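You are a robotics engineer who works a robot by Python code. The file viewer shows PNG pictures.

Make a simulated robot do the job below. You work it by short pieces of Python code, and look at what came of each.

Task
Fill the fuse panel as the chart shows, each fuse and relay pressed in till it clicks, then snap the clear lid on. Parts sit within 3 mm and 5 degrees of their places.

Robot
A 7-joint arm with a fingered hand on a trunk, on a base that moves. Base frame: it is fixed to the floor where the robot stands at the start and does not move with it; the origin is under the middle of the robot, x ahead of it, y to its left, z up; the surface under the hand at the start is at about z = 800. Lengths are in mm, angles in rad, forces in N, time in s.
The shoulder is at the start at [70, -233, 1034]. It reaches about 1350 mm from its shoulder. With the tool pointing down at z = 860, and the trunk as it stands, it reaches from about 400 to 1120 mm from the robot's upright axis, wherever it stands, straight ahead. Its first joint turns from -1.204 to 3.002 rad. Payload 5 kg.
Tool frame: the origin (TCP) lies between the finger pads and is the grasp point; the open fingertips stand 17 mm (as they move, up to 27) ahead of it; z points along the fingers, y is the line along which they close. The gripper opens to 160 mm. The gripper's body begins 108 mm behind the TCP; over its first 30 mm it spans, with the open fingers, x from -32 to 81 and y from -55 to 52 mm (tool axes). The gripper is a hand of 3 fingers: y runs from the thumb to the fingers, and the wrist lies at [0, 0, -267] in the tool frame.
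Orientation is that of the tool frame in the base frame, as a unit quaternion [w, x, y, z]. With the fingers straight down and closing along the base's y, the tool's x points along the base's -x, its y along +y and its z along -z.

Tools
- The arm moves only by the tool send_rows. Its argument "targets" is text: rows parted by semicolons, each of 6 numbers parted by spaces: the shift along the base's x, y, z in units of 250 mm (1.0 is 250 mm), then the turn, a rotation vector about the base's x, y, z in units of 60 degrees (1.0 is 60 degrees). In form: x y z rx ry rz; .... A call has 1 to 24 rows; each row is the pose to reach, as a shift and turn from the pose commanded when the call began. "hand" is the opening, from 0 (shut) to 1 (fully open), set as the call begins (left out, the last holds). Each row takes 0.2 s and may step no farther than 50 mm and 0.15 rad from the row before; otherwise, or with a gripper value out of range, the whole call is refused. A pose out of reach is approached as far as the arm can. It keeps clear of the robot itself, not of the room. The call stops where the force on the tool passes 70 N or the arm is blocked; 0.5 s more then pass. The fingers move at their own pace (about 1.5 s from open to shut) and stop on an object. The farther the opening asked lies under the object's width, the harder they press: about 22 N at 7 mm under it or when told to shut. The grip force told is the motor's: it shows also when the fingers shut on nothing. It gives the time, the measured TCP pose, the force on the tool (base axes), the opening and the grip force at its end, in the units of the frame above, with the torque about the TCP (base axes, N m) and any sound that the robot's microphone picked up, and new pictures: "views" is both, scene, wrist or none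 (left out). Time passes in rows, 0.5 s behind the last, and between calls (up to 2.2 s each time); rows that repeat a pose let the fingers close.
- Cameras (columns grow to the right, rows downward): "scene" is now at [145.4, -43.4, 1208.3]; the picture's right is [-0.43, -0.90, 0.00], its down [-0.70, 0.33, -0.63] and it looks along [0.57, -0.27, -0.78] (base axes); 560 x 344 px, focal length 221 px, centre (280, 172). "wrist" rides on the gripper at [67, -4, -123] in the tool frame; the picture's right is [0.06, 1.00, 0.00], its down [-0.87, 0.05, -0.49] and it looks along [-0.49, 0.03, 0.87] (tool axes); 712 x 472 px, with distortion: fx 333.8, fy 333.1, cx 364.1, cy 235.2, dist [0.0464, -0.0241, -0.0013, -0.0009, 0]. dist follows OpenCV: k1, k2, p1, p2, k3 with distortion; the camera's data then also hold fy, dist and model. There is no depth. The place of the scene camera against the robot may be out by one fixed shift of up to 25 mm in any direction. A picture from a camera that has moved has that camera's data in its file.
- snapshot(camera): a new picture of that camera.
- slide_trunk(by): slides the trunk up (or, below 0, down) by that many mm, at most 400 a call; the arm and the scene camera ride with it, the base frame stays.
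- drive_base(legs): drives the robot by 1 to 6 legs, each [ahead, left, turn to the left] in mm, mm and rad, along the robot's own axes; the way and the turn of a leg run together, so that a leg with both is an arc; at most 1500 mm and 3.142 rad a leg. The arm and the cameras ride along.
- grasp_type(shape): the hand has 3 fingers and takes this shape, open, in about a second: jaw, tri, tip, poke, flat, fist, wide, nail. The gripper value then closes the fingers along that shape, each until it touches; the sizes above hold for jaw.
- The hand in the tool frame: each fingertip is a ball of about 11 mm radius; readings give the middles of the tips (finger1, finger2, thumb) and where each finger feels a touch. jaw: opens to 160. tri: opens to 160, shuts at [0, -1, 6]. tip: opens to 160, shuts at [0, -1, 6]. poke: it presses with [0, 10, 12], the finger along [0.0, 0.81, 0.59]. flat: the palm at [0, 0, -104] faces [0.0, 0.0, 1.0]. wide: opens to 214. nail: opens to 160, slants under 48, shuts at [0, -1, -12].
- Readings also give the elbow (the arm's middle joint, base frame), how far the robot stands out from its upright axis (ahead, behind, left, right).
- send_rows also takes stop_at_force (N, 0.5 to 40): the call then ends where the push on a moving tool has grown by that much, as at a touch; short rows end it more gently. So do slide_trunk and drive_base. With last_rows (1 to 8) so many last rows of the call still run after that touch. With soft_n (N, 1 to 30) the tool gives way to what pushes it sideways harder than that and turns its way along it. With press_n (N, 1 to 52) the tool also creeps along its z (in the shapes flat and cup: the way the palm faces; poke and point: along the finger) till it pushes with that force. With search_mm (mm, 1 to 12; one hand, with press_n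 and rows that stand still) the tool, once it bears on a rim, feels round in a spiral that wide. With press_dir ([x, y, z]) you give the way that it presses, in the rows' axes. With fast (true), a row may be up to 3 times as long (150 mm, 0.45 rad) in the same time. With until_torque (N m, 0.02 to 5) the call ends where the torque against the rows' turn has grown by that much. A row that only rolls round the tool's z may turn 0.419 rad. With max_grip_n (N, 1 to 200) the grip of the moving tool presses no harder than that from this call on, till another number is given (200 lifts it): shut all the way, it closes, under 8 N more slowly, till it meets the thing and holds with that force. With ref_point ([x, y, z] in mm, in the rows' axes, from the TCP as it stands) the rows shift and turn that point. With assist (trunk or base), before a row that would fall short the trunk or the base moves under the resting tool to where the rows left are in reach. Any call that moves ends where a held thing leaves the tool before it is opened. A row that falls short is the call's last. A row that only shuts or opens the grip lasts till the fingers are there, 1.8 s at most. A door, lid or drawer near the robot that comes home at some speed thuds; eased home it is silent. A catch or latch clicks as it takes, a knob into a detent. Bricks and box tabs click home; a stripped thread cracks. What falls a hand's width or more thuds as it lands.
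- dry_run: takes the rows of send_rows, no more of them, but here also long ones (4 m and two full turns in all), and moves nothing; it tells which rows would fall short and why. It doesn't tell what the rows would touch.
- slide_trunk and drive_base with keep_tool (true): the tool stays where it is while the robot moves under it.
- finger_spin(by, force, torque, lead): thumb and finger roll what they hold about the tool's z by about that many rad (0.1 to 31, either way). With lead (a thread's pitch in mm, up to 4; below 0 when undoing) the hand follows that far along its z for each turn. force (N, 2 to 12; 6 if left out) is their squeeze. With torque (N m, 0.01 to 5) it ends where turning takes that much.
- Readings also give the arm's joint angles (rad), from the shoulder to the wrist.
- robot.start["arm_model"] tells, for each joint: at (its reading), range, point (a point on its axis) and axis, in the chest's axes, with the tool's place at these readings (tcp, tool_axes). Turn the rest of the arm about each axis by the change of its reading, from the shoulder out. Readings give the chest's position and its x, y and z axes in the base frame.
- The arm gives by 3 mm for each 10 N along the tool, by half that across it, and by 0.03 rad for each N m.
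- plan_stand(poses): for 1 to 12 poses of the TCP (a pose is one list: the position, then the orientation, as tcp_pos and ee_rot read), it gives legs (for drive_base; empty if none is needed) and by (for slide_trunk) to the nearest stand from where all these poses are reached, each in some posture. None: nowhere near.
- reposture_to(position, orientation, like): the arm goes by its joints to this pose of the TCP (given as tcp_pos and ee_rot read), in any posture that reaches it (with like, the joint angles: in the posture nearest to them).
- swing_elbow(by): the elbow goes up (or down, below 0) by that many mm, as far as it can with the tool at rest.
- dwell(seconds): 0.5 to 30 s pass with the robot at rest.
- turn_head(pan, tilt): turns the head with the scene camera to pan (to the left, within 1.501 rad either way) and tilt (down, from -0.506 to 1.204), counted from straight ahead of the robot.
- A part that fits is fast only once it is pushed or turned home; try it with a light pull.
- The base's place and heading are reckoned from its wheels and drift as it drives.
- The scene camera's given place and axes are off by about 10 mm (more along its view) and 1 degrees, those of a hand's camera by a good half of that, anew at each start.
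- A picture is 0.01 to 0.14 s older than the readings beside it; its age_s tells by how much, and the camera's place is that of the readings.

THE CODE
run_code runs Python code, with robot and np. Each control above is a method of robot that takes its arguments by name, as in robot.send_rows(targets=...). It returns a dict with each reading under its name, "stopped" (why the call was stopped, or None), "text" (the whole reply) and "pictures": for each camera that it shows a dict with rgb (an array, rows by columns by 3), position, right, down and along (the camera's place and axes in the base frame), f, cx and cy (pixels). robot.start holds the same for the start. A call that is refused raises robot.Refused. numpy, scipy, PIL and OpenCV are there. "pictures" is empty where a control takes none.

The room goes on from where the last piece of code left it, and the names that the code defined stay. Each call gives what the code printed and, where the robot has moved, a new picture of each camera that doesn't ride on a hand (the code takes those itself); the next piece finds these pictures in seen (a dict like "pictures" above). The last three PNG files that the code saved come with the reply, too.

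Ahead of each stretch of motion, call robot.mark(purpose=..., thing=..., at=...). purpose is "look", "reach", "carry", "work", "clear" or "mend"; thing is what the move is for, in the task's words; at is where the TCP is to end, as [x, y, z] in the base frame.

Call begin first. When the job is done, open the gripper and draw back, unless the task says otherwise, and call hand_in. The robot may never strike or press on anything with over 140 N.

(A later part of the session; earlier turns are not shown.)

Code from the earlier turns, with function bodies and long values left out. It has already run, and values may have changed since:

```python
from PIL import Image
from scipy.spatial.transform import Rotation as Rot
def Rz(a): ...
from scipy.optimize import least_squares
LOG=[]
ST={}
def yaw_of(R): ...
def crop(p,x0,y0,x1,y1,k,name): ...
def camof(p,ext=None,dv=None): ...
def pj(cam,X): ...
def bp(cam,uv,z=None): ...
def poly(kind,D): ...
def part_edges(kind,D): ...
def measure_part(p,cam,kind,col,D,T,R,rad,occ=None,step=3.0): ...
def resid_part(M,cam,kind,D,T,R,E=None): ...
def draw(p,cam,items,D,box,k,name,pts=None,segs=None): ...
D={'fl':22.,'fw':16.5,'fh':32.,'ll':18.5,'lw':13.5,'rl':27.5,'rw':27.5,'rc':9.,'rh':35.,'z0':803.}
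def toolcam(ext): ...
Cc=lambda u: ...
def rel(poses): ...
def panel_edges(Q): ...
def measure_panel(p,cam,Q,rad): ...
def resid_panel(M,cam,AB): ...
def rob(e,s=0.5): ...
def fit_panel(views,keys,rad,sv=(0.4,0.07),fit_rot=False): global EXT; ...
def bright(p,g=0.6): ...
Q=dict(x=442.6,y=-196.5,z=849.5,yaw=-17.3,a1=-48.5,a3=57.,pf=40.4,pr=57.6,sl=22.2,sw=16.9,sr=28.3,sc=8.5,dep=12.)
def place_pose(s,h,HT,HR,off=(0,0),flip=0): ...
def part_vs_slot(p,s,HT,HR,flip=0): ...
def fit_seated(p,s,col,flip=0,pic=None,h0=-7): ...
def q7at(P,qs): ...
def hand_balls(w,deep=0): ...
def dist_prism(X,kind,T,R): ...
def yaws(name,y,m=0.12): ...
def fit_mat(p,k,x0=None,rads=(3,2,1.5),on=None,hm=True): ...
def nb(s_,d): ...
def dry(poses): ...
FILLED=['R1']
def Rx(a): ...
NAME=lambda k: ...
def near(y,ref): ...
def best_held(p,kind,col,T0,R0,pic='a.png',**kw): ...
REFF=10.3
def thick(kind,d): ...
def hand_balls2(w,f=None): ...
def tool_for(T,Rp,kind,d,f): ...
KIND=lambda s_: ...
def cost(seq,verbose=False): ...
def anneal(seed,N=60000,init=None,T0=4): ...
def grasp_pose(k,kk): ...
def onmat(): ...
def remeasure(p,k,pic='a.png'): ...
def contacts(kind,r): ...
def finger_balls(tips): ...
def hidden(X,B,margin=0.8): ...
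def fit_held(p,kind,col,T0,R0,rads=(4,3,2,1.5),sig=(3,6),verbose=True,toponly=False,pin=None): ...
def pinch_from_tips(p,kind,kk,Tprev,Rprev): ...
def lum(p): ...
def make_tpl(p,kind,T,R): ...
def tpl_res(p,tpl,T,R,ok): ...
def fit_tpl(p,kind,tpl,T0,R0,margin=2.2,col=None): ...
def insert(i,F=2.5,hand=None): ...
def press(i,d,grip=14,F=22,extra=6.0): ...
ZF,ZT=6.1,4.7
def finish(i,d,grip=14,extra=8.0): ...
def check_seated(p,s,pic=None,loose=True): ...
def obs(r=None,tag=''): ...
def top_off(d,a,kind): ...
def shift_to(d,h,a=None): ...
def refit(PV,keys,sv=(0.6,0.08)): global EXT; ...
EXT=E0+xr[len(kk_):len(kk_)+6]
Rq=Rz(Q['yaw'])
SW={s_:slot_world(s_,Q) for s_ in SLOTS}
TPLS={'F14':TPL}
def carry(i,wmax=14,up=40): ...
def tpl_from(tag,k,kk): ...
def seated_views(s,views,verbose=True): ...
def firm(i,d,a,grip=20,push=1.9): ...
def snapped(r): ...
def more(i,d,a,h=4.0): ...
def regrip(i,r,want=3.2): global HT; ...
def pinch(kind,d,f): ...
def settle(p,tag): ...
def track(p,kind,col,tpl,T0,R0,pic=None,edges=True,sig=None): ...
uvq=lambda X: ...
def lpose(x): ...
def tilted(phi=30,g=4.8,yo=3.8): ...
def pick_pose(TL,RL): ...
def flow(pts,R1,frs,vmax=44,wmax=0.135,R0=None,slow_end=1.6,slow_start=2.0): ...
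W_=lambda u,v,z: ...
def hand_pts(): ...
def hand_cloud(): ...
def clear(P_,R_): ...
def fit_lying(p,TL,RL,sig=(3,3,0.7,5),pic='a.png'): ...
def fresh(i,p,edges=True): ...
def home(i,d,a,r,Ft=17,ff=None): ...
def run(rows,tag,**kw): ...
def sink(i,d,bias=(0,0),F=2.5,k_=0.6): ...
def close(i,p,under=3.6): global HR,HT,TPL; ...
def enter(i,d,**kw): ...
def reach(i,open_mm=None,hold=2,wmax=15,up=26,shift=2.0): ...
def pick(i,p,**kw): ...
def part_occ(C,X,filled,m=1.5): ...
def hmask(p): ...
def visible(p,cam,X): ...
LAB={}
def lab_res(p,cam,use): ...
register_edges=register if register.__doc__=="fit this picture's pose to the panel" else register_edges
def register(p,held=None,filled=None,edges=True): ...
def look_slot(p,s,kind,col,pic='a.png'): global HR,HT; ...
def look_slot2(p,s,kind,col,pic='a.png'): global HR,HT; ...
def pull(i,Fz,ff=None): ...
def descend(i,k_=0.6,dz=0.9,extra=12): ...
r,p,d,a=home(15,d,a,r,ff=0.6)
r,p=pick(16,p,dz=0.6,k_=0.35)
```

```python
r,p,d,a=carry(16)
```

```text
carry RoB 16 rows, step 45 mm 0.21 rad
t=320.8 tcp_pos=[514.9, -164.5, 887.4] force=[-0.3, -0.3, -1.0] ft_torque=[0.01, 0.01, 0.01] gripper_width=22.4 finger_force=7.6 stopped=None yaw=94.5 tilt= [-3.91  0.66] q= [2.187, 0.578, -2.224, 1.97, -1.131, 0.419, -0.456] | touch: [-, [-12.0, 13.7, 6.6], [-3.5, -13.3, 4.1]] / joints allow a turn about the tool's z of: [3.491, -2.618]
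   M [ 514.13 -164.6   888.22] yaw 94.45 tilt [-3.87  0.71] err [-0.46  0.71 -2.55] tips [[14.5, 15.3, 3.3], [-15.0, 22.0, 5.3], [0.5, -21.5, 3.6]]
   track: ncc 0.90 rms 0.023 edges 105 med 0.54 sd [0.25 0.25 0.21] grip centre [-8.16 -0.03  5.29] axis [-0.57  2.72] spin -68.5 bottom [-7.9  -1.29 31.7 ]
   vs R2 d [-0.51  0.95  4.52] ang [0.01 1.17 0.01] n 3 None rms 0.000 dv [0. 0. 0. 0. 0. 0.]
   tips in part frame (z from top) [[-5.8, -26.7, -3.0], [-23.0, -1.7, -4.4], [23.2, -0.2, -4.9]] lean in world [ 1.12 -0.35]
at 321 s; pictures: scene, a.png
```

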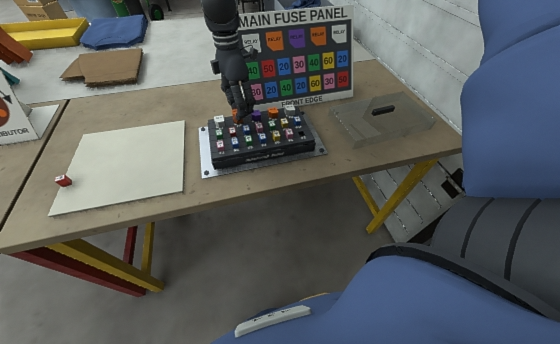

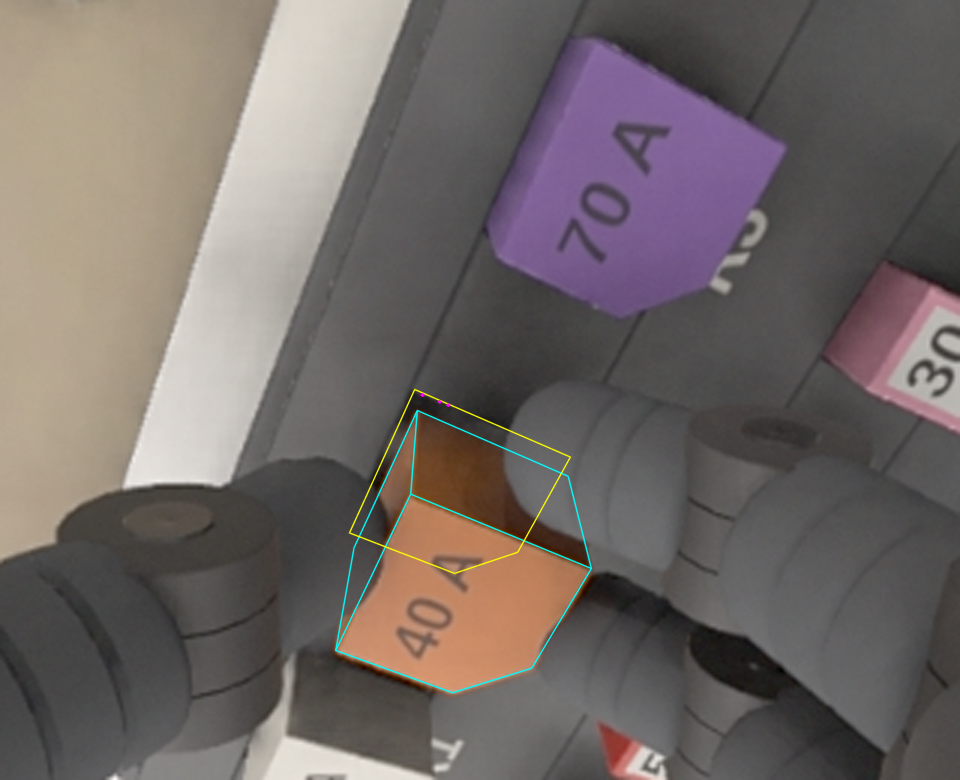

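```python
TOP={}; SP={}
def update_tops(verbose=True):
    for s in FILLED:
        vs=[q for q in LOG if 'dv' in q and s in q.get('filled',[]) and q['tag'].split()[0] in ('carry','in','rest') and (q.get('labels') or q.get('npanel',0)>60) and not q.get('bytops')]
        x=seated_views(s,vs,verbose) if vs and s in TPLS else None
        if x is None: continue
        SP[s]=x; h=poly(KIND(s),D)[1]; R=Rq@Rot.from_rotvec(np.radians(x[3:6])).as_matrix(); T=SW[s]+Rq@x[:3]+[0,0,h-10]-R@[0,0,h]
        X,v=TPLS[s]; m=(np.abs(X[:,0])<(9.5 if s[0]=='F' else 11))&(np.abs(X[:,1])<(7 if s[0]=='F' else 11)); TOP[s]=((X[m]@R.T+T)[::3],v[m][::3])
update_tops()
def register(p,held=None,filled=None,edges=True):
    "fit this picture's pose to the panel: slot edges, printed labels, and where these are few, seated tops"
    if held is not None: p['held']=held; p.pop('hm2',None)
    p['filled']=list(FILLED) if filled is None else filled; AB=panel_edges(Q); cam=camof(p,EXT); use=[]; names=[]
    for s,(X,v) in LAB.items():
        ok,uv,z=visible(p,cam,X); dist=np.linalg.norm(X[0]-cam[0])
        if ok.mean()>0.35 and dist<260 and v[ok].std()>0.15:
            Y=(X[ok]-X[ok].mean(0))[:,:2]/10; use.append((X[ok],np.c_[v[ok]-v[ok].mean(),np.ones(ok.sum()),Y],min(1,(150/dist)**2))); names.append(s)
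    if len(use)<3:
        p['bytops']=True; keep=p['filled']
        for s,(X,v) in TOP.items():
            p['filled']=[f for f in keep if f!=s]; ok,uv,z=visible(p,cam,X); dist=np.linalg.norm(X[0]-cam[0])
            if s in keep and ok.mean()>0.6 and dist<220:
                Y=(X[ok]-X[ok].mean(0))[:,:2]/10; use.append((X[ok],np.c_[v[ok]-v[ok].mean(),np.ones(ok.sum()),Y,Y*Y,Y[:,0]*Y[:,1]],min(1,(130/dist)**2))); names.append('top'+s)
        p['filled']=keep
    if not use: return register_edges(p,held,filled)
    best=min((np.abs(lab_res(p,camof(p,EXT,np.array([dx,dy,0,0,0,0.])),use)).mean(),dx,dy) for dx in np.arange(-2.4,2.5,0.8) for dy in np.arange(-2.4,2.5,0.8))
    dv=np.array([best[1],best[2],0,0,0,0.]).round(3); M=np.zeros((0,6))
    for rad in (0,1.5):
        if rad and edges: M=measure_panel(p,camof(p,EXT,dv),Q,rad)
        def f(x):
            c=camof(p,EXT,x); return np.r_[rob(lab_res(p,c,use),0.1)*0.6,rob(resid_panel(M,c,AB),0.5) if len(M) else [],x/np.repeat([0.8,0.1],3)]
        s_=least_squares(f,dv,x_scale=[0.2,0.2,0.2,0.05,0.05,0.05]); dv=s_.x
    p['dv']=dv; p['npanel']=len(M); p['labels']=names; p['lrms']=lab_res(p,camof(p,EXT,dv),use).std()
    C,R=camof(p,EXT,dv); tc=toolcam(EXT); ST['MR']=R@tc[1].T; ST['M']=C-ST['MR']@tc[0]
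    return M
d,a=look_slot(p,'R2','r','orange')
```

```text
R1: top offset [-1.51  0.71] depth -9.1 ang [-2.24 -3.38  0.27] lean 4.1 sd [0.03 0.08 0.17] views 12 rms 0.049
   F13: top offset [-0.19  0.95] depth -8.5 ang [-2.79 -0.58 -0.22] lean 2.8 sd [0.01 0.16 0.15] views 12 rms 0.06
   F12: top offset [-0.88  0.53] depth -9.3 ang [-2.19 -2.02  0.09] lean 3.0 sd [0.02 0.16 0.16] views 9 rms 0.055
   F14: top offset [-0.21 -0.71] depth -9.1 ang [ 1.08 -0.44 -1.38] lean 1.2 sd [0.02 0.22 0.14] views 6 rms 0.079
   F11: top offset [-0.25 -0.76] depth -10.2 ang [ 0.83 -0.62  1.44] lean 1.0 sd [0.02 0.26 0.2 ] views 10 rms 0.068
   R3: top offset [ 0.37 -1.45] depth -9.2 ang [ 1.35  1.07 -0.26] lean 1.7 sd [0.02 0.12 0.22] views 13 rms 0.049
   F10: top offset [-1.66 -0.81] depth -9.6 ang [ 1.72 -3.48  0.51] lean 3.9 sd [0.01 0.2  0.14] views 10 rms 0.083
   R5: top offset [-0.44 -0.42] depth -9.3 ang [ 0.64 -1.2  -0.95] lean 1.4 sd [0.05 0.38 0.56] views 3 rms 0.073
   F3: top offset [0.28 0.6 ] depth -9.0 ang [-1.57  0.74  0.72] lean 1.7 sd [0.01 0.15 0.13] views 11 rms 0.087
   F4: top offset [0.13 0.17] depth -9.5 ang [ 0.51  0.98 -0.44] lean 1.1 sd [0.08 0.2  0.27] views 4 rms 0.054
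   R4: top offset [ 0.21 -0.65] depth -10.1 ang [ 0.65  0.07 -0.49] lean 0.7 sd [0.07 0.18 0.36] views 4 rms 0.031
   F5: top offset [ 0.44 -1.39] depth -9.7 ang [ 3.35  1.19 -0.3 ] lean 3.6 sd [0.36 0.39 0.49] views 2 rms 0.034
   F9: top offset [-1.27  0.37] depth -9.5 ang [-1.47 -2.32  0.39] lean 2.7 sd [0.04 0.41 0.27] views 4 rms 0.047
   F8: top offset [ 0.07 -0.52] depth -10.5 ang [ 1.77 -0.34  0.77] lean 1.8 sd [0.41 0.4  0.43] views 2 rms 0.037
   F2: top offset [-0.5  -0.23] depth -9.4 ang [-0.16 -0.99  0.22] lean 1.0 sd [0.02 0.26 0.23] views 4 rms 0.072
   track: ncc 0.93 rms 0.023 edges 106 med 0.56 sd [0.25 0.26 0.21] grip centre [-8.19 -0.03  5.33] axis [-0.56  2.67] spin -68.5 bottom [-7.93 -1.26 31.74]
   vs R2 d [-1.14  0.58  4.97] ang [-0.01  1.13  0.05] n 1 ['R1', 'topR1', 'topF12', 'topF11', 'topR3', 'topF5', 'topF8'] rms 0.027 dv [ 0.87  0.31 -0.42  0.06 -0.04 -0.08]
at 321 s; pictures: a.png
```

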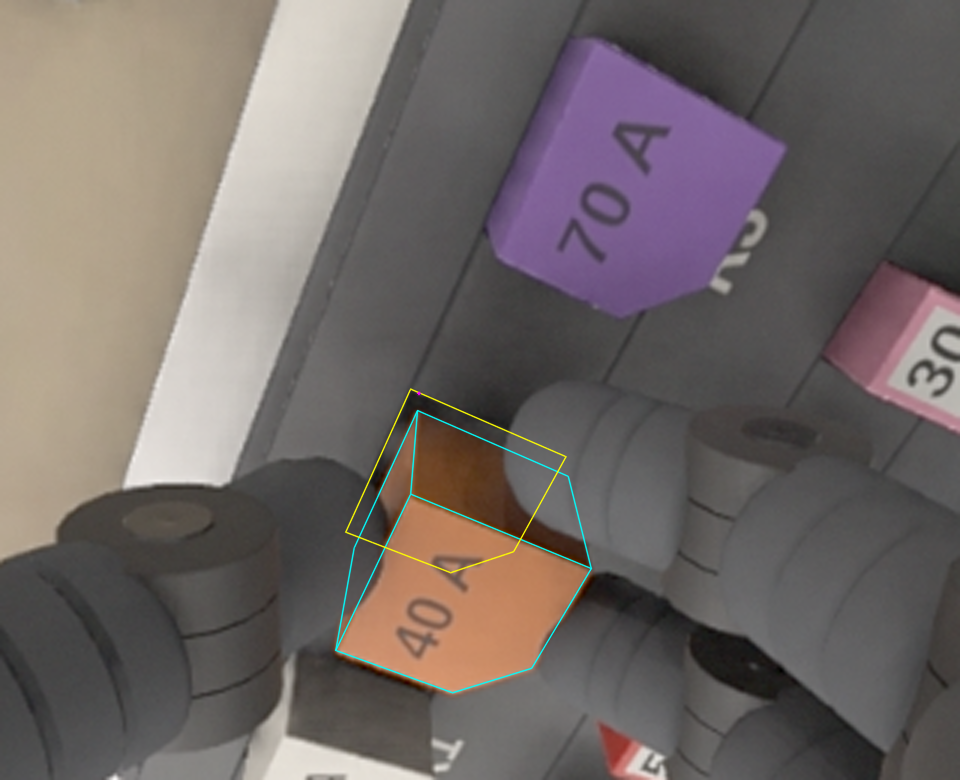

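```python
r,p,d,a=enter(16,d,k_=0.2,bias=(-0.5,-0.1))
```

```text
allowing for [-0.09  0.14 -0.  ]
t=322.5 tcp_pos=[516.2, -164.9, 880.5] force=[-1.0, 0.5, 0.4] ft_torque=[0.05, 0.03, -0.04] gripper_width=22.5 finger_force=8.1 stopped=stopped in row 4: the force on the tool changed by as much as was asked; the commanded pose now lies on the row's line, as far along as the tool got yaw=94.5 tilt= [-4.    0.74] q= [2.176, 0.578, -2.227, 1.965, -1.127, 0.41, -0.461] | touch: [-, [-12.2, 13.7, 5.9], [-4.4, -12.7, 3.8]] / joints allow a turn about the tool's z of: [3.491, -2.618] / stopped in row 4: the force on the tool changed by as much as was asked; the commanded pose now lies on the row's line, as far along as the tool got
   M [ 515.57 -166.17  880.95] yaw 94.59 tilt [-3.9   0.75] err [ 1.84 -0.7   2.7 ] tips [[14.5, 15.3, 3.3], [-14.9, 20.9, 5.5], [0.5, -21.5, 3.6]]
   track: ncc 0.91 rms 0.023 edges 77 med 0.53 sd [0.49 0.54 0.53] grip centre [-8.59  0.03  5.4 ] axis [2.43 0.46] spin -68.5 bottom [-9.71 -0.18 31.82]
   vs R2 d [-0.57  0.55 -2.18] ang [ 1.95  4.32 -0.02] n 0 ['R1', 'topR1', 'topF12', 'topF11', 'topR3', 'topF5', 'topF8'] rms 0.029 dv [ 0.72  0.13 -0.68  0.08 -0.09  0.04]
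   tips in part frame (z from top) [[-5.7, -27.0, -2.3], [-21.7, -1.8, -5.7], [23.3, -0.5, -3.5]] lean in world [ 3.55 -3.13]
   top off [ 1.83 -0.53]
t=323.7 tcp_pos=[516.3, -165.8, 878.2] force=[3.2, -0.2, 5.1] ft_torque=[0.03, -0.08, 0.01] gripper_width=18.5 finger_force=19.8 stopped=None yaw=94.5 tilt= [-3.68  0.75] q= [2.171, 0.579, -2.225, 1.969, -1.124, 0.401, -0.457] | touch: [[6.0, 3.0, 1.5], [-12.2, 16.2, 6.2], [-3.1, -11.4, 4.5]] / joints allow a turn about the tool's z of: [3.491, -2.618]
   M [ 515.68 -165.94  878.45] yaw 94.51 tilt [-3.65  0.72] err [ 0.24 -0.07  3.03] tips [[14.4, 6.6, 1.8], [-15.2, 23.7, 6.4], [0.1, -19.4, 4.3]]
   track: ncc 0.84 rms 0.016 edges 49 med 0.21 sd [0.51 0.59 0.57] grip centre [-8.57  1.87  4.93] axis [1.99 4.22] spin -67.6 bottom [-9.48 -0.08 31.28]
   vs R2 d [-0.61  0.94 -5.13] ang [ 2.99  0.41 -0.85] n 0 ['R1', 'topR1', 'topF12', 'topF11', 'topR3', 'topF4', 'topF5', 'topF8'] rms 0.035 dv [ 0.77 -0.04  0.35  0.07 -0.11 -0.  ]
   tips in part frame (z from top) [[4.5, -22.8, -1.2], [-22.8, -2.2, -5.6], [23.0, 0.1, -6.1]] lean in world [-0.51 -2.97]
   top off [-0.38 -0.73]
at 324 s; pictures: scene, a.png
```

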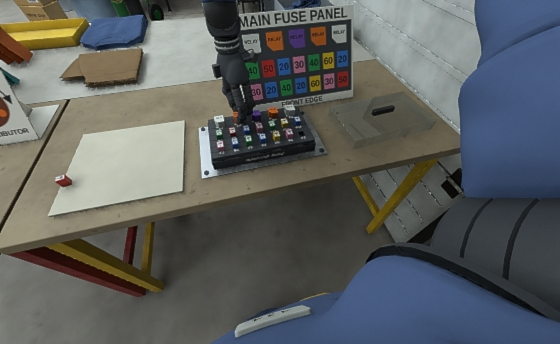

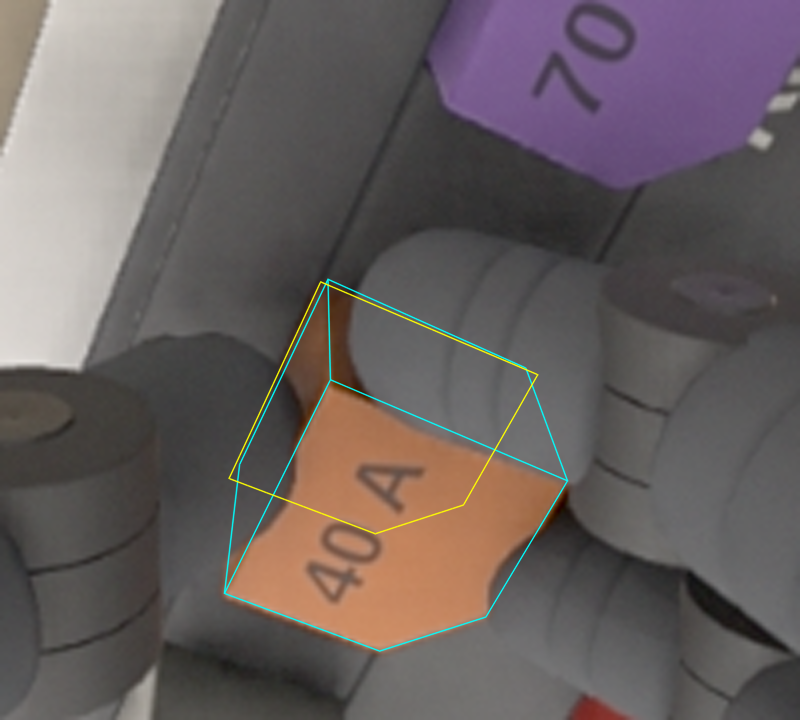

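```python
r,p,d,a=home(16,d,a,r,Ft=17,ff=0.6)
if snapped(r): pull(16,r['force'][2])
```

```text
t=324.6 tcp_pos=[517.4, -164.0, 871.8] force=[-0.2, -3.6, 15.4] ft_torque=[0.12, 0.07, 0.02] gripper_width=18.8 finger_force=19.8 stopped=None yaw=94.4 tilt= [-3.76  0.83] q= [2.145, 0.586, -2.204, 1.962, -1.14, 0.389, -0.464] | touch: [[6.8, 3.3, 1.9], [-12.5, 16.3, 6.6], [-2.6, -9.9, 3.5]] / joints allow a turn about the tool's z of: [3.491, -2.618] / heard: snap
   M [ 517.53 -164.63  872.11] yaw 94.41 tilt [-3.85  0.87] err [1.46 1.14 4.66] tips [[14.4, 6.6, 1.8], [-15.2, 23.7, 6.4], [0.0, -18.0, 2.7]]
   track: ncc 0.87 rms 0.015 edges 42 med 0.18 sd [0.53 0.59 0.56] grip centre [-8.51  2.5   4.28] axis [0.67 3.77] spin -67.5 bottom [-8.82  0.76 30.67]
   vs R2 d [ -0.4    1.05 -10.84] ang [ 1.63  0.56 -0.92] n 0 ['R1', 'topR1', 'topF12', 'topF11', 'topR3', 'topF4', 'topF8'] rms 0.039 dv [ 1.47 -0.39  0.2   0.12 -0.05 -0.06]
   tips in part frame (z from top) [[5.1, -22.6, -2.5], [-22.2, -1.9, -6.3], [22.3, -0.0, -5.2]] lean in world [ 0.05 -1.72]
   top off [-0.08  0.14]
t=325.4 tcp_pos=[518.2, -164.9, 872.8] force=[-0.3, 0.3, -7.4] ft_torque=[-0.07, 0.0, -0.04] gripper_width=17.2 finger_force=20.5 stopped=None yaw=94.5 tilt= [-3.83  0.58] q= [2.149, 0.586, -2.201, 1.963, -1.147, 0.393, -0.464] | touch: [[6.3, 2.6, 1.5], [-12.3, 15.6, 6.3], [-2.9, -10.5, 4.6]] / joints allow a turn about the tool's z of: [3.491, -2.618]
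   M [ 516.89 -165.62  872.9 ] yaw 94.61 tilt [-3.91  0.66] err [ 0.61 -0.16 -9.62] tips [[14.4, 6.6, 1.8], [-15.7, 22.7, 7.7], [-0.2, -19.1, 3.4]]
   track: ncc 0.83 rms 0.014 edges 45 med 0.25 sd [0.53 0.6  0.55] grip centre [-8.05  2.3   5.08] axis [0.18 3.82] spin -67.7 bottom [-8.13  0.54 31.46]
   vs R2 d [-0.1   0.1  -9.85] ang [ 0.99  0.4  -0.72] n 0 ['R1', 'topR1', 'topF12', 'topF11', 'topR3', 'topF4', 'topF8'] rms 0.037 dv [ 0.96  0.64 -0.38  0.08 -0.07  0.09]
SEATED R2 lean [ 0.99  0.4  -0.72] top off [ 0.12 -0.45]
at 325 s; pictures: scene, a.png
```

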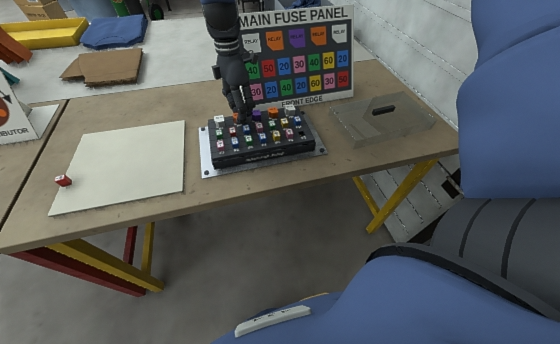

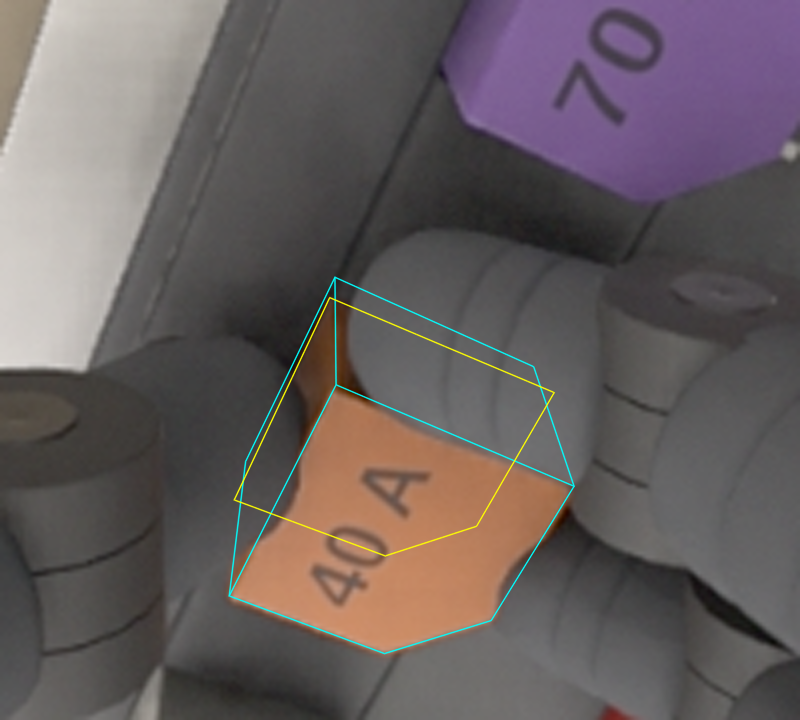

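```python
r,p=reach(17,hold=3,shift=1.4)
```

```text
reach rB 18 rows, step 44 mm 0.16 rad
t=330.8 tcp_pos=[561.0, 333.0, 875.9] force=[-0.7, 0.4, 0.6] ft_torque=[-0.01, -0.01, -0.01] gripper_width=27.5 finger_force=0.0 stopped=None yaw=16.0 tilt= [-0.01  1.73] q= [1.965, -0.161, -1.887, 1.471, -1.197, 0.419, 1.269] | joints allow a turn about the tool's z of: [1.745, -2.793]
   M [560.38 332.08 876.06] yaw 16.06 tilt [0.13 1.8 ] err [1.26 1.22 2.46] tips [[15.4, 24.3, 5.8], [-14.8, 25.5, 6.3], [0.1, -26.3, 4.5]]
   part rB was [566.27 333.33 -94.55] now [567.54 333.56 -94.3 ] n 145 med 0.17
at 331 s; pictures: scene, a.png
```

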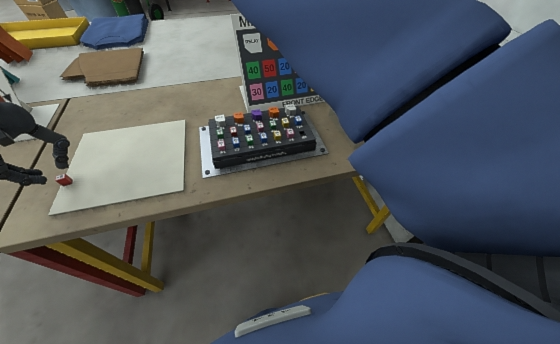

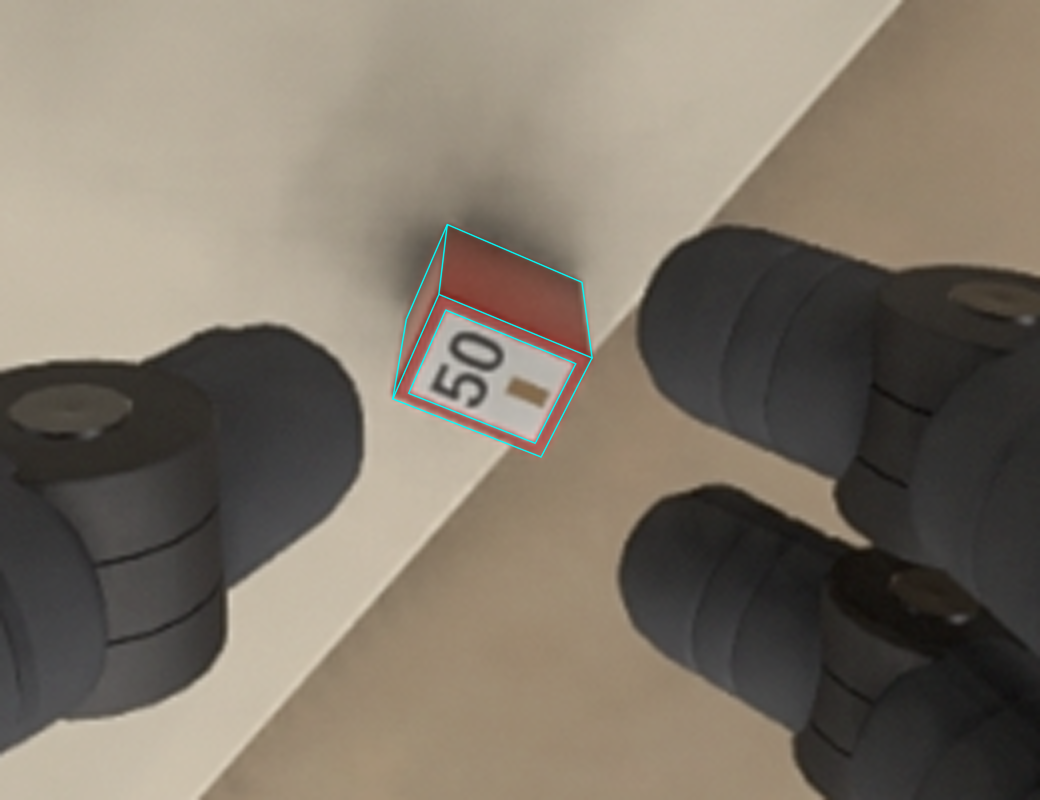

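```python
r,p=pick(17,p,dz=0.0,k_=0.4)
```

```text
allowing for [0.5  0.49 0.  ]
t=332.2 tcp_pos=[561.3, 331.7, 839.7] force=[0.7, 0.7, -0.2] ft_torque=[-0.04, 0.02, -0.01] gripper_width=27.5 finger_force=0.0 stopped=None yaw=16.0 tilt= [0.1  1.75] q= [1.925, -0.166, -1.915, 1.473, -1.168, 0.379, 1.276] | joints allow a turn about the tool's z of: [1.745, -2.793]
   M [560.97 331.24 840.1 ] yaw 16.09 tilt [0.28 1.85] err [ 0.09 -0.37 -0.51] tips [[15.4, 24.3, 5.8], [-14.8, 25.5, 6.3], [0.1, -26.3, 4.5]]
   part rB was [567.54 333.56 -94.3 ] now [567.55 332.81 -94.63] n 158 med 0.16
   held: sd [0.24 0.05 0.41 0.22 0.26 0.28] n 174 med 0.10 grip centre [-6.59 -0.45  4.71] axis [-0.59  1.89] spin -69.3
   part off by [ 0.91 -0.65 -0.69] turned [ 0.11 -0.09 -0.15]
t=333.4 tcp_pos=[562.3, 331.2, 841.6] force=[-0.6, -0.4, -0.4] ft_torque=[-0.02, 0.01, 0.01] gripper_width=15.9 finger_force=7.3 stopped=None yaw=16.0 tilt= [0.1  1.75] q= [1.927, -0.164, -1.913, 1.477, -1.169, 0.38, 1.276] | mean force: [0.03, 0.0, 0.11] / touch: [-, [-11.7, 11.6, 6.8], [-4.2, -8.1, 5.4]] / joints allow a turn about the tool's z of: [1.745, -2.793]
   M [560.76 329.94 842.26] yaw 16.12 tilt [0.22 1.84] err [ 0.49 -0.36  0.31] tips [[14.7, 12.6, 3.7], [-15.3, 20.3, 6.3], [-0.1, -17.1, 4.2]]
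   track: ncc 0.91 rms 0.021 edges 46 med 0.15 sd [0.32 0.32 0.28] grip centre [-7.25  1.79  6.04] axis [-2.07  4.67] spin -65.7 bottom [-6.39 -0.15 29.78]
   tips in part frame (z from top) [[-0.6, -24.5, -1.2], [-20.1, -0.3, -2.1], [20.2, 1.3, -3.6]] lean in world [0.47 3.23]
at 333 s; pictures: scene, a.png
```

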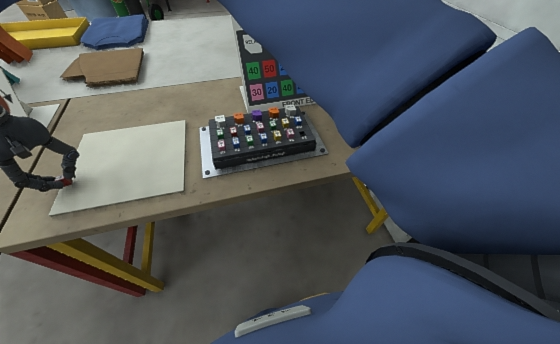

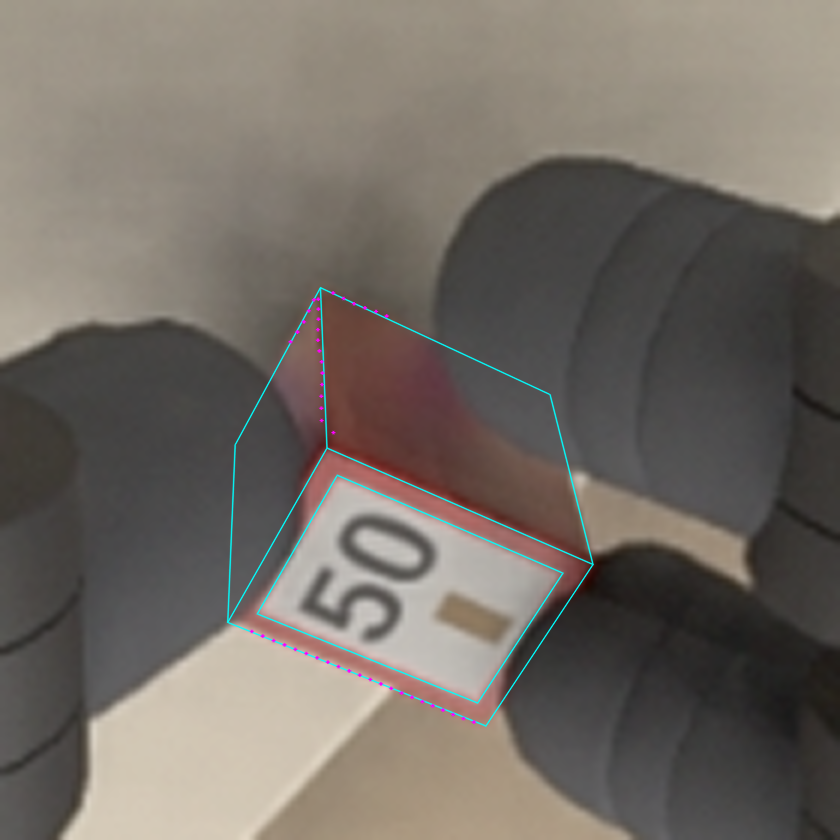

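```python
r,p,d,a=carry(17); Image.fromarray(p['rgb']).save('b.png')
```

```text
carry rB 20 rows, step 45 mm 0.15 rad
t=335.8 tcp_pos=[471.5, 58.2, 924.9] force=[0.0, 0.8, -0.6] ft_torque=[-0.05, 0.04, -0.01] gripper_width=0.2 finger_force=0.1 stopped=stopped in row 10: the held thing left the tool; the commanded pose is now the measured one yaw=52.1 tilt= [-1.3   3.19] q= [2.129, 0.346, -1.96, 2.033, -1.11, 0.407, 0.668] | joints allow a turn about the tool's z of: [2.269, -3.84] / stopped in row 10: the held thing left the tool; the commanded pose is now the measured one
   M [471.71  57.47 925.04] yaw 52.20 tilt [-1.42  3.21] err [107.34 358.84  35.97] tips [[15.7, 10.8, 7.3], [-14.8, 12.4, 7.5], [0.2, -12.1, 4.8]]
Traceback (most recent call last):
  File "code189", line 1, in <module>
    r,p,d,a=carry(17); Image.fromarray(p['rgb']).save('b.png')
            ~~~~~^^^^
  File "code80", line 32, in carry
    assert not r['stopped']
           ^^^^^^^^^^^^^^^^
AssertionError
at 336 s; pictures: scene
```

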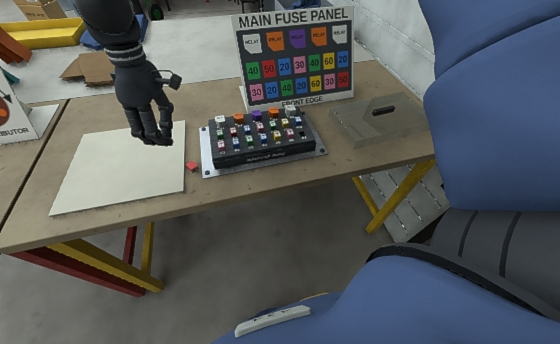

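```python
print(ST['r']['text'])
p=obs(None,'after drop 2'); Image.fromarray(p['rgb']).resize((1424,944),Image.BICUBIC).save('a.png')
sc=robot.snapshot(camera='scene')['pictures']['scene']; crop(sc,150,110,270,200,9,'b.png')
```

```text
t: 335.8
tcp_pos: [471.5, 58.2, 924.9]
ee_rot: [0.002, -0.439, 0.898, 0.03]
force: [0.0, 0.8, -0.6]
ft_torque: [-0.05, 0.04, -0.01]
gripper_width: 0.2
finger_force: 0.1
shape: tip
fingertips: [[15.7, 10.8, 7.3], [-14.8, 12.4, 7.5], [0.2, -12.1, 4.8]]
joint angles: [2.129, 0.346, -1.96, 2.033, -1.11, 0.407, 0.668]
elbow: [331.3, -350.7, 1419.8]
joints allow a turn about the tool's z of: [2.269, -3.84]
trunk travel left (down, up): [-537.0, 403.0]
robot x, y, heading: [-155.9, 97.3, -0.108]
stands out: [697.0, 280.0, 280.0, 476.0]
chest position: [-150.9, 97.0, 1147.2]
chest axes: [[0.9941, -0.1085, -0.0053], [0.1085, 0.9941, -0.0001], [0.0053, -0.0005, 1.0]]
head pan, tilt: [-0.445, 0.888]
stopped in row 10: the held thing left the tool; the commanded pose is now the measured one
at 336 s; pictures: a.png, b.png
```

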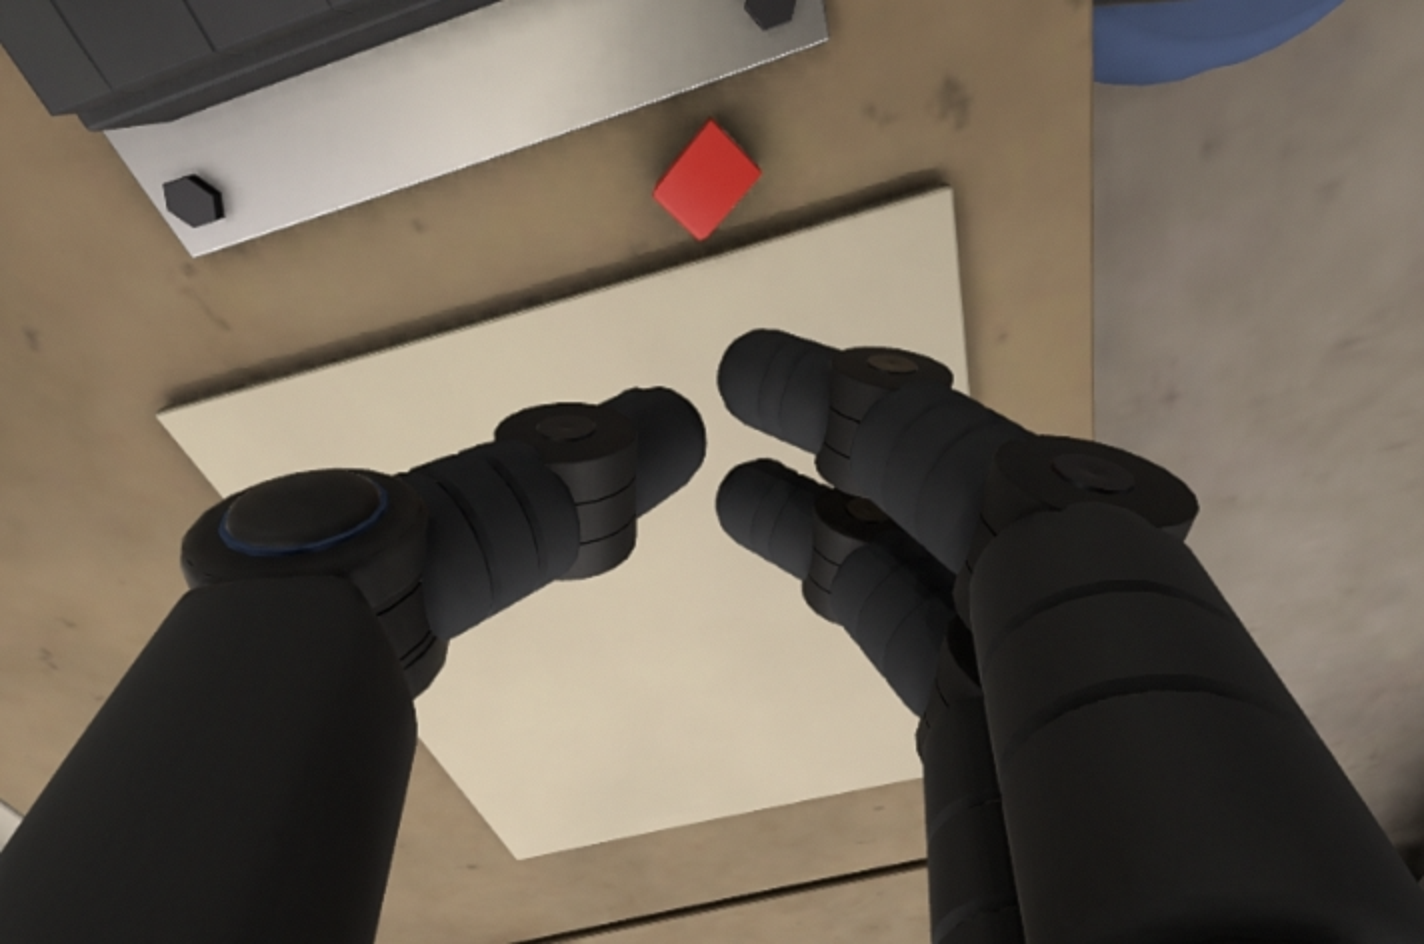

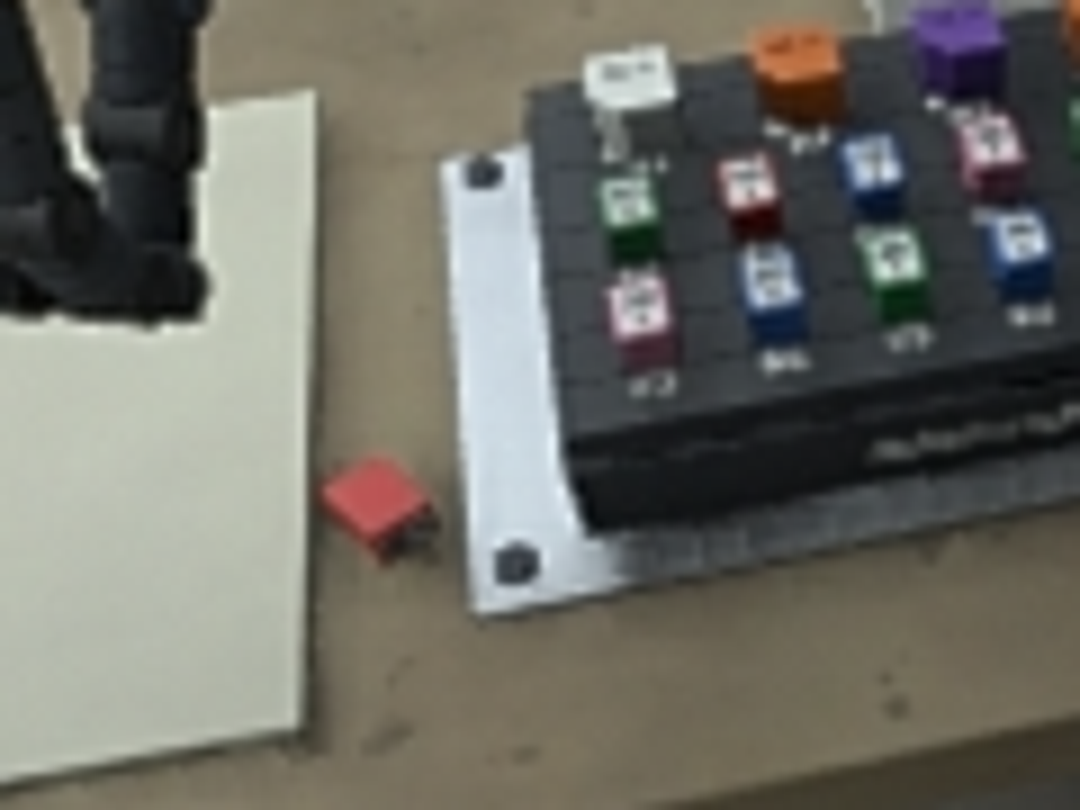

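```python
Image.fromarray(bright(p,0.7)['rgb'][45:135,310:400]).resize((1080,1080),Image.BICUBIC).save('a.png')
acc_=np.mean([robot.snapshot(camera='scene')['pictures']['scene']['rgb'].astype(float) for _ in range(6)],0)
Image.fromarray(np.uint8(np.clip((acc_[154:180,180:206]/255)**0.6*255,0,255))).resize((1040,1040),Image.BICUBIC).save('b.png')
cam=camof(p,EXT)
def onplane(cam,uv,z):
    d_=bp(cam,np.array(uv,float)); return cam[0]+d_*((z-cam[0][2])/d_[:,2])[:,None]
cs=onplane(cam,np.array([[712,121],[761,172],[703,240],[654,192]])/2,818.3); print(cs,[uvq(c).round(1) for c in cs],np.linalg.norm(np.diff(np.r_[cs,cs[:1]],axis=0),axis=1))
print('mat edge',[uvq(c).round(0) for c in onplane(cam,np.array([[157,412],[950,187]])/2,809)],'flange',[uvq(c).round(0) for c in onplane(cam,np.array([[195,256],[829,40]])/2,807)],'table edge',onplane(cam,np.array([[1092,20],[1094,430]])/2,802.5))
print(cam[0])
```

```text
[[438.67  15.19 818.3 ]
 [433.84  35.22 818.3 ]
 [460.5   41.74 818.3 ]
 [464.98  21.19 818.3 ]] [array([-65.8, 198.9, -33.8]), array([-76.3, 216.6, -33.8]), array([-52.7, 230.7, -33.8]), array([-42.4, 212.4, -33.8])] [20.6  27.44 21.03 26.99]
mat edge [array([161., 234., -43.]), array([-136.,  241.,  -43.])] flange [array([112., 190., -45.]), array([-106.,  190.,  -45.])] table edge [[327.84  58.99 802.5 ]
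 [371.17 200.64 802.5 ]]
[ 434.27   -0.34 1046.3 ]
at 336 s; pictures: a.png, b.png
```

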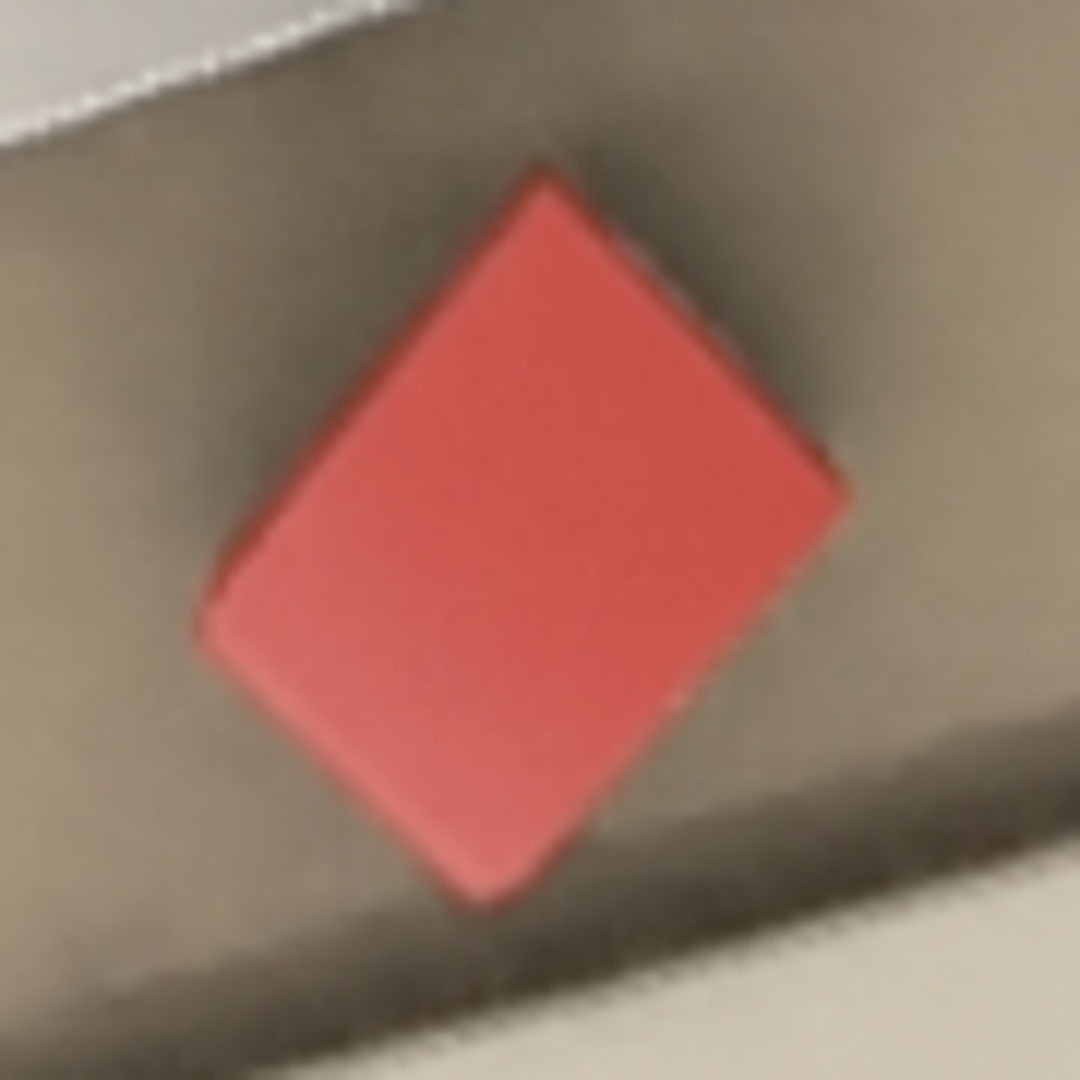

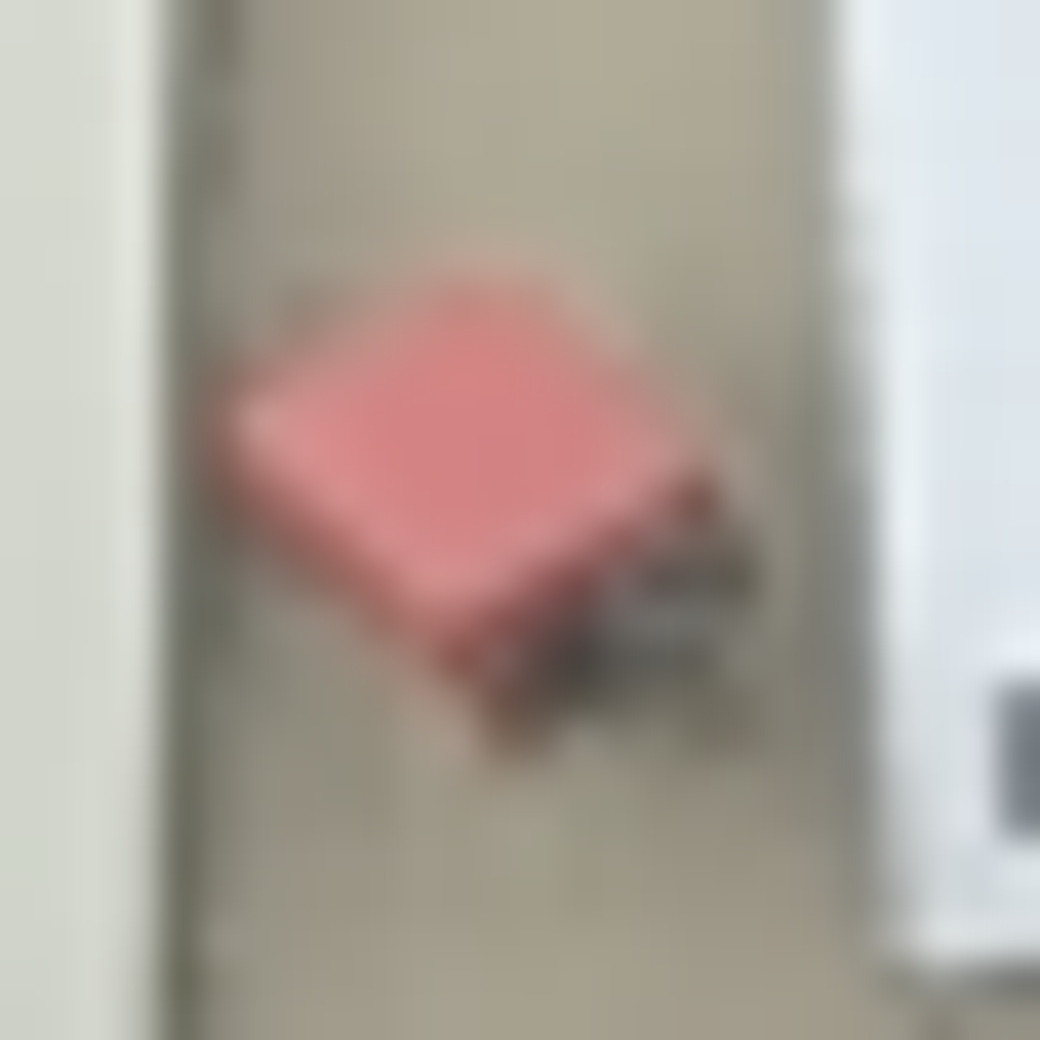

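```python
def fit_lying(p,TL,RL,sig=(3,3,0.7,5),pic='a.png',col='red',rads=(7,4,2.5,1.5)):
    h=D['fh']; c0=TL+RL@[0,0,h/2]; cam=camof(p,EXT); FB=finger_balls(p['tips']); E=part_edges('f',D); EA=np.array([e[0] for e in E]); EB=np.array([e[1] for e in E])
    def lp(x):
        R=Rz(x[3])@RL; return c0+x[:3]-R@[0,0,h/2],R
    x=np.zeros(4)
    for rad in rads:
        T,R=lp(x); M=measure_part(p,cam,'f',col,D,T,R,rad,None,2.0); i=M[:,0].astype(int); X=EA[i]+(EB[i]-EA[i])*M[:,1:2]
        M=M[~hidden((X@R.T+T-p['M'])@p['MR'],FB,1.5)&(X[:,2]>1)]
        s=least_squares(lambda x: np.r_[rob(resid_part(M,cam,'f',D,*lp(x))),x/sig],x); x=s.x
    T,R=lp(x); print('   lying: moved',x,'n',len(M),'med',np.median(np.abs(resid_part(M,cam,'f',D,T,R))).round(2),'sd',np.sqrt(np.diag(np.linalg.inv(s.jac.T@s.jac))),'centre',T+R@[0,0,h/2])
    uv=pj(cam,(T+R@[0,0,h/2])[None])[0].astype(int); draw(bright(p,0.8),cam,[('f',T,R)],D,(uv[0]-70,max(uv[1]-60,0),uv[0]+70,uv[1]+60),6,pic,M[:,4:6])
    return T,R
def lie(c,hd):
    "lying pose: centre c, label facing heading hd"
    ez=np.array([np.cos(np.radians(hd)),np.sin(np.radians(hd)),0]); ex=np.array([ez[1],-ez[0],0]); R=np.stack([ex,np.cross(ez,ex),ez],1); return np.array(c,float)-R@[0,0,D['fh']/2],R
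TL,RL=lie([449,28.2,810.3],193.4); print(RL); TL,RL=fit_lying(p,TL,RL,sig=(2,2,0.3,4))
# end-to-end pinch: thumb at the foot, finger 2 at the label
Lb=D['fh']+1.6; Lp=Lb+2*REFF; dyE=np.sqrt(Lp**2-225-(ZF-ZT)**2); wE=dyE-23
nE=np.array([-15,dyE,ZF-ZT])/Lp; CE=np.array([-7.5,0.2,(ZF+ZT)/2]); upE=np.array([0,0,-1.]); upE-=nE*(nE@upE); upE/=np.linalg.norm(upE)
def end_pose(TL,RL,roll=12,depth=4.0,pitch=1.2):
    Ft=np.stack([np.cross(nE,upE),nE,upE],1); n=RL[:,2]; Fw=np.stack([np.cross(n,[0,0,1.]),n,[0,0,1.]],1); best=None
    for sg in (1,-1):
        R=Rot.from_rotvec(np.radians(sg*roll)*n).as_matrix()@Rot.from_rotvec(-np.radians(pitch)*Fw[:,0]).as_matrix()@Fw@Ft.T
        if best is None or R[2,0]>best[2,0]: best=R
    c=TL+RL@[0,-(8-depth),D['fh']-Lb/2]; return c-best@CE,best
GE,RE=end_pose(TL,RL); print(REFF,ZF,ZT,wE,GE,yaw_of(RE))
for op in (wE+8,wE):
    y=(op+23)/2
    for nm,t in (('idle',[15,y,6]),('finger',[-15,y,6]),('thumb',[0,-y,5])): X=GE+RE@t; print(round(op),nm,uvq(X)[:2].round(1),X[2].round(1))
Tm,Rm=lie(W_(10,330,818),176); Gm,Rmm=end_pose(Tm,Rm); tT,tR,w=tilted(32); G,RG=pick_pose(Tm,Rm)
Rs=Rz(0)@tR.T; Ps=W_(10,330,D['z0'])-Rs@tT
print(robot.dry_run(targets=rel([(GE+[0,0,30],RE),(GE,RE),(Gm,Rmm),(G+[0,0,30],Rot.from_rotvec(0.5*Rot.from_matrix(RG@Rmm.T).as_rotvec()).as_matrix()@Rmm),(G,RG),(Ps,Rs)]))['text'][:500]); print(G,Ps,clear(G,RG),clear(Ps,Rs),clear(GE,RE))
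```

```text
[[-0.23 -0.   -0.97]
 [ 0.97  0.   -0.23]
 [ 0.   -1.    0.  ]]
   lying: moved [ 1.01  0.09 -0.03  0.14] n 97 med 0.21 sd [0.1  0.08 0.29 0.51] centre [450.01  28.29 810.27]
10.3 6.1 4.7 24.296002646244048 [454.58  23.41 821.01] 121.09056513806775
32 idle [-59.9 180.2] 820.0
32 finger [-82.  199.7] 814.1
32 thumb [-34. 231.] 814.2
24 idle [-57.2 183.2] 819.7
24 finger [-79.3 202.6] 813.8
24 thumb [-36.7 228. ] 814.5
every row is in reach
fingertips at the last pose, as now bent (base frame): [[548.0, 93.0, 820.0], [536.0, 116.0, 835.0], [564.0, 111.0, 833.0]]
[540.14 121.91 830.49] [552.68 105.71 834.92] [(106, 'panel'), (111, 'F1'), (117, 'F8')] [(61, 'panel'), (63, 'R1'), (77, 'F8')] [(18, 'panel'), (28, 'F1'), (56, 'F8')]
at 336 s; pictures: scene, a.png
```

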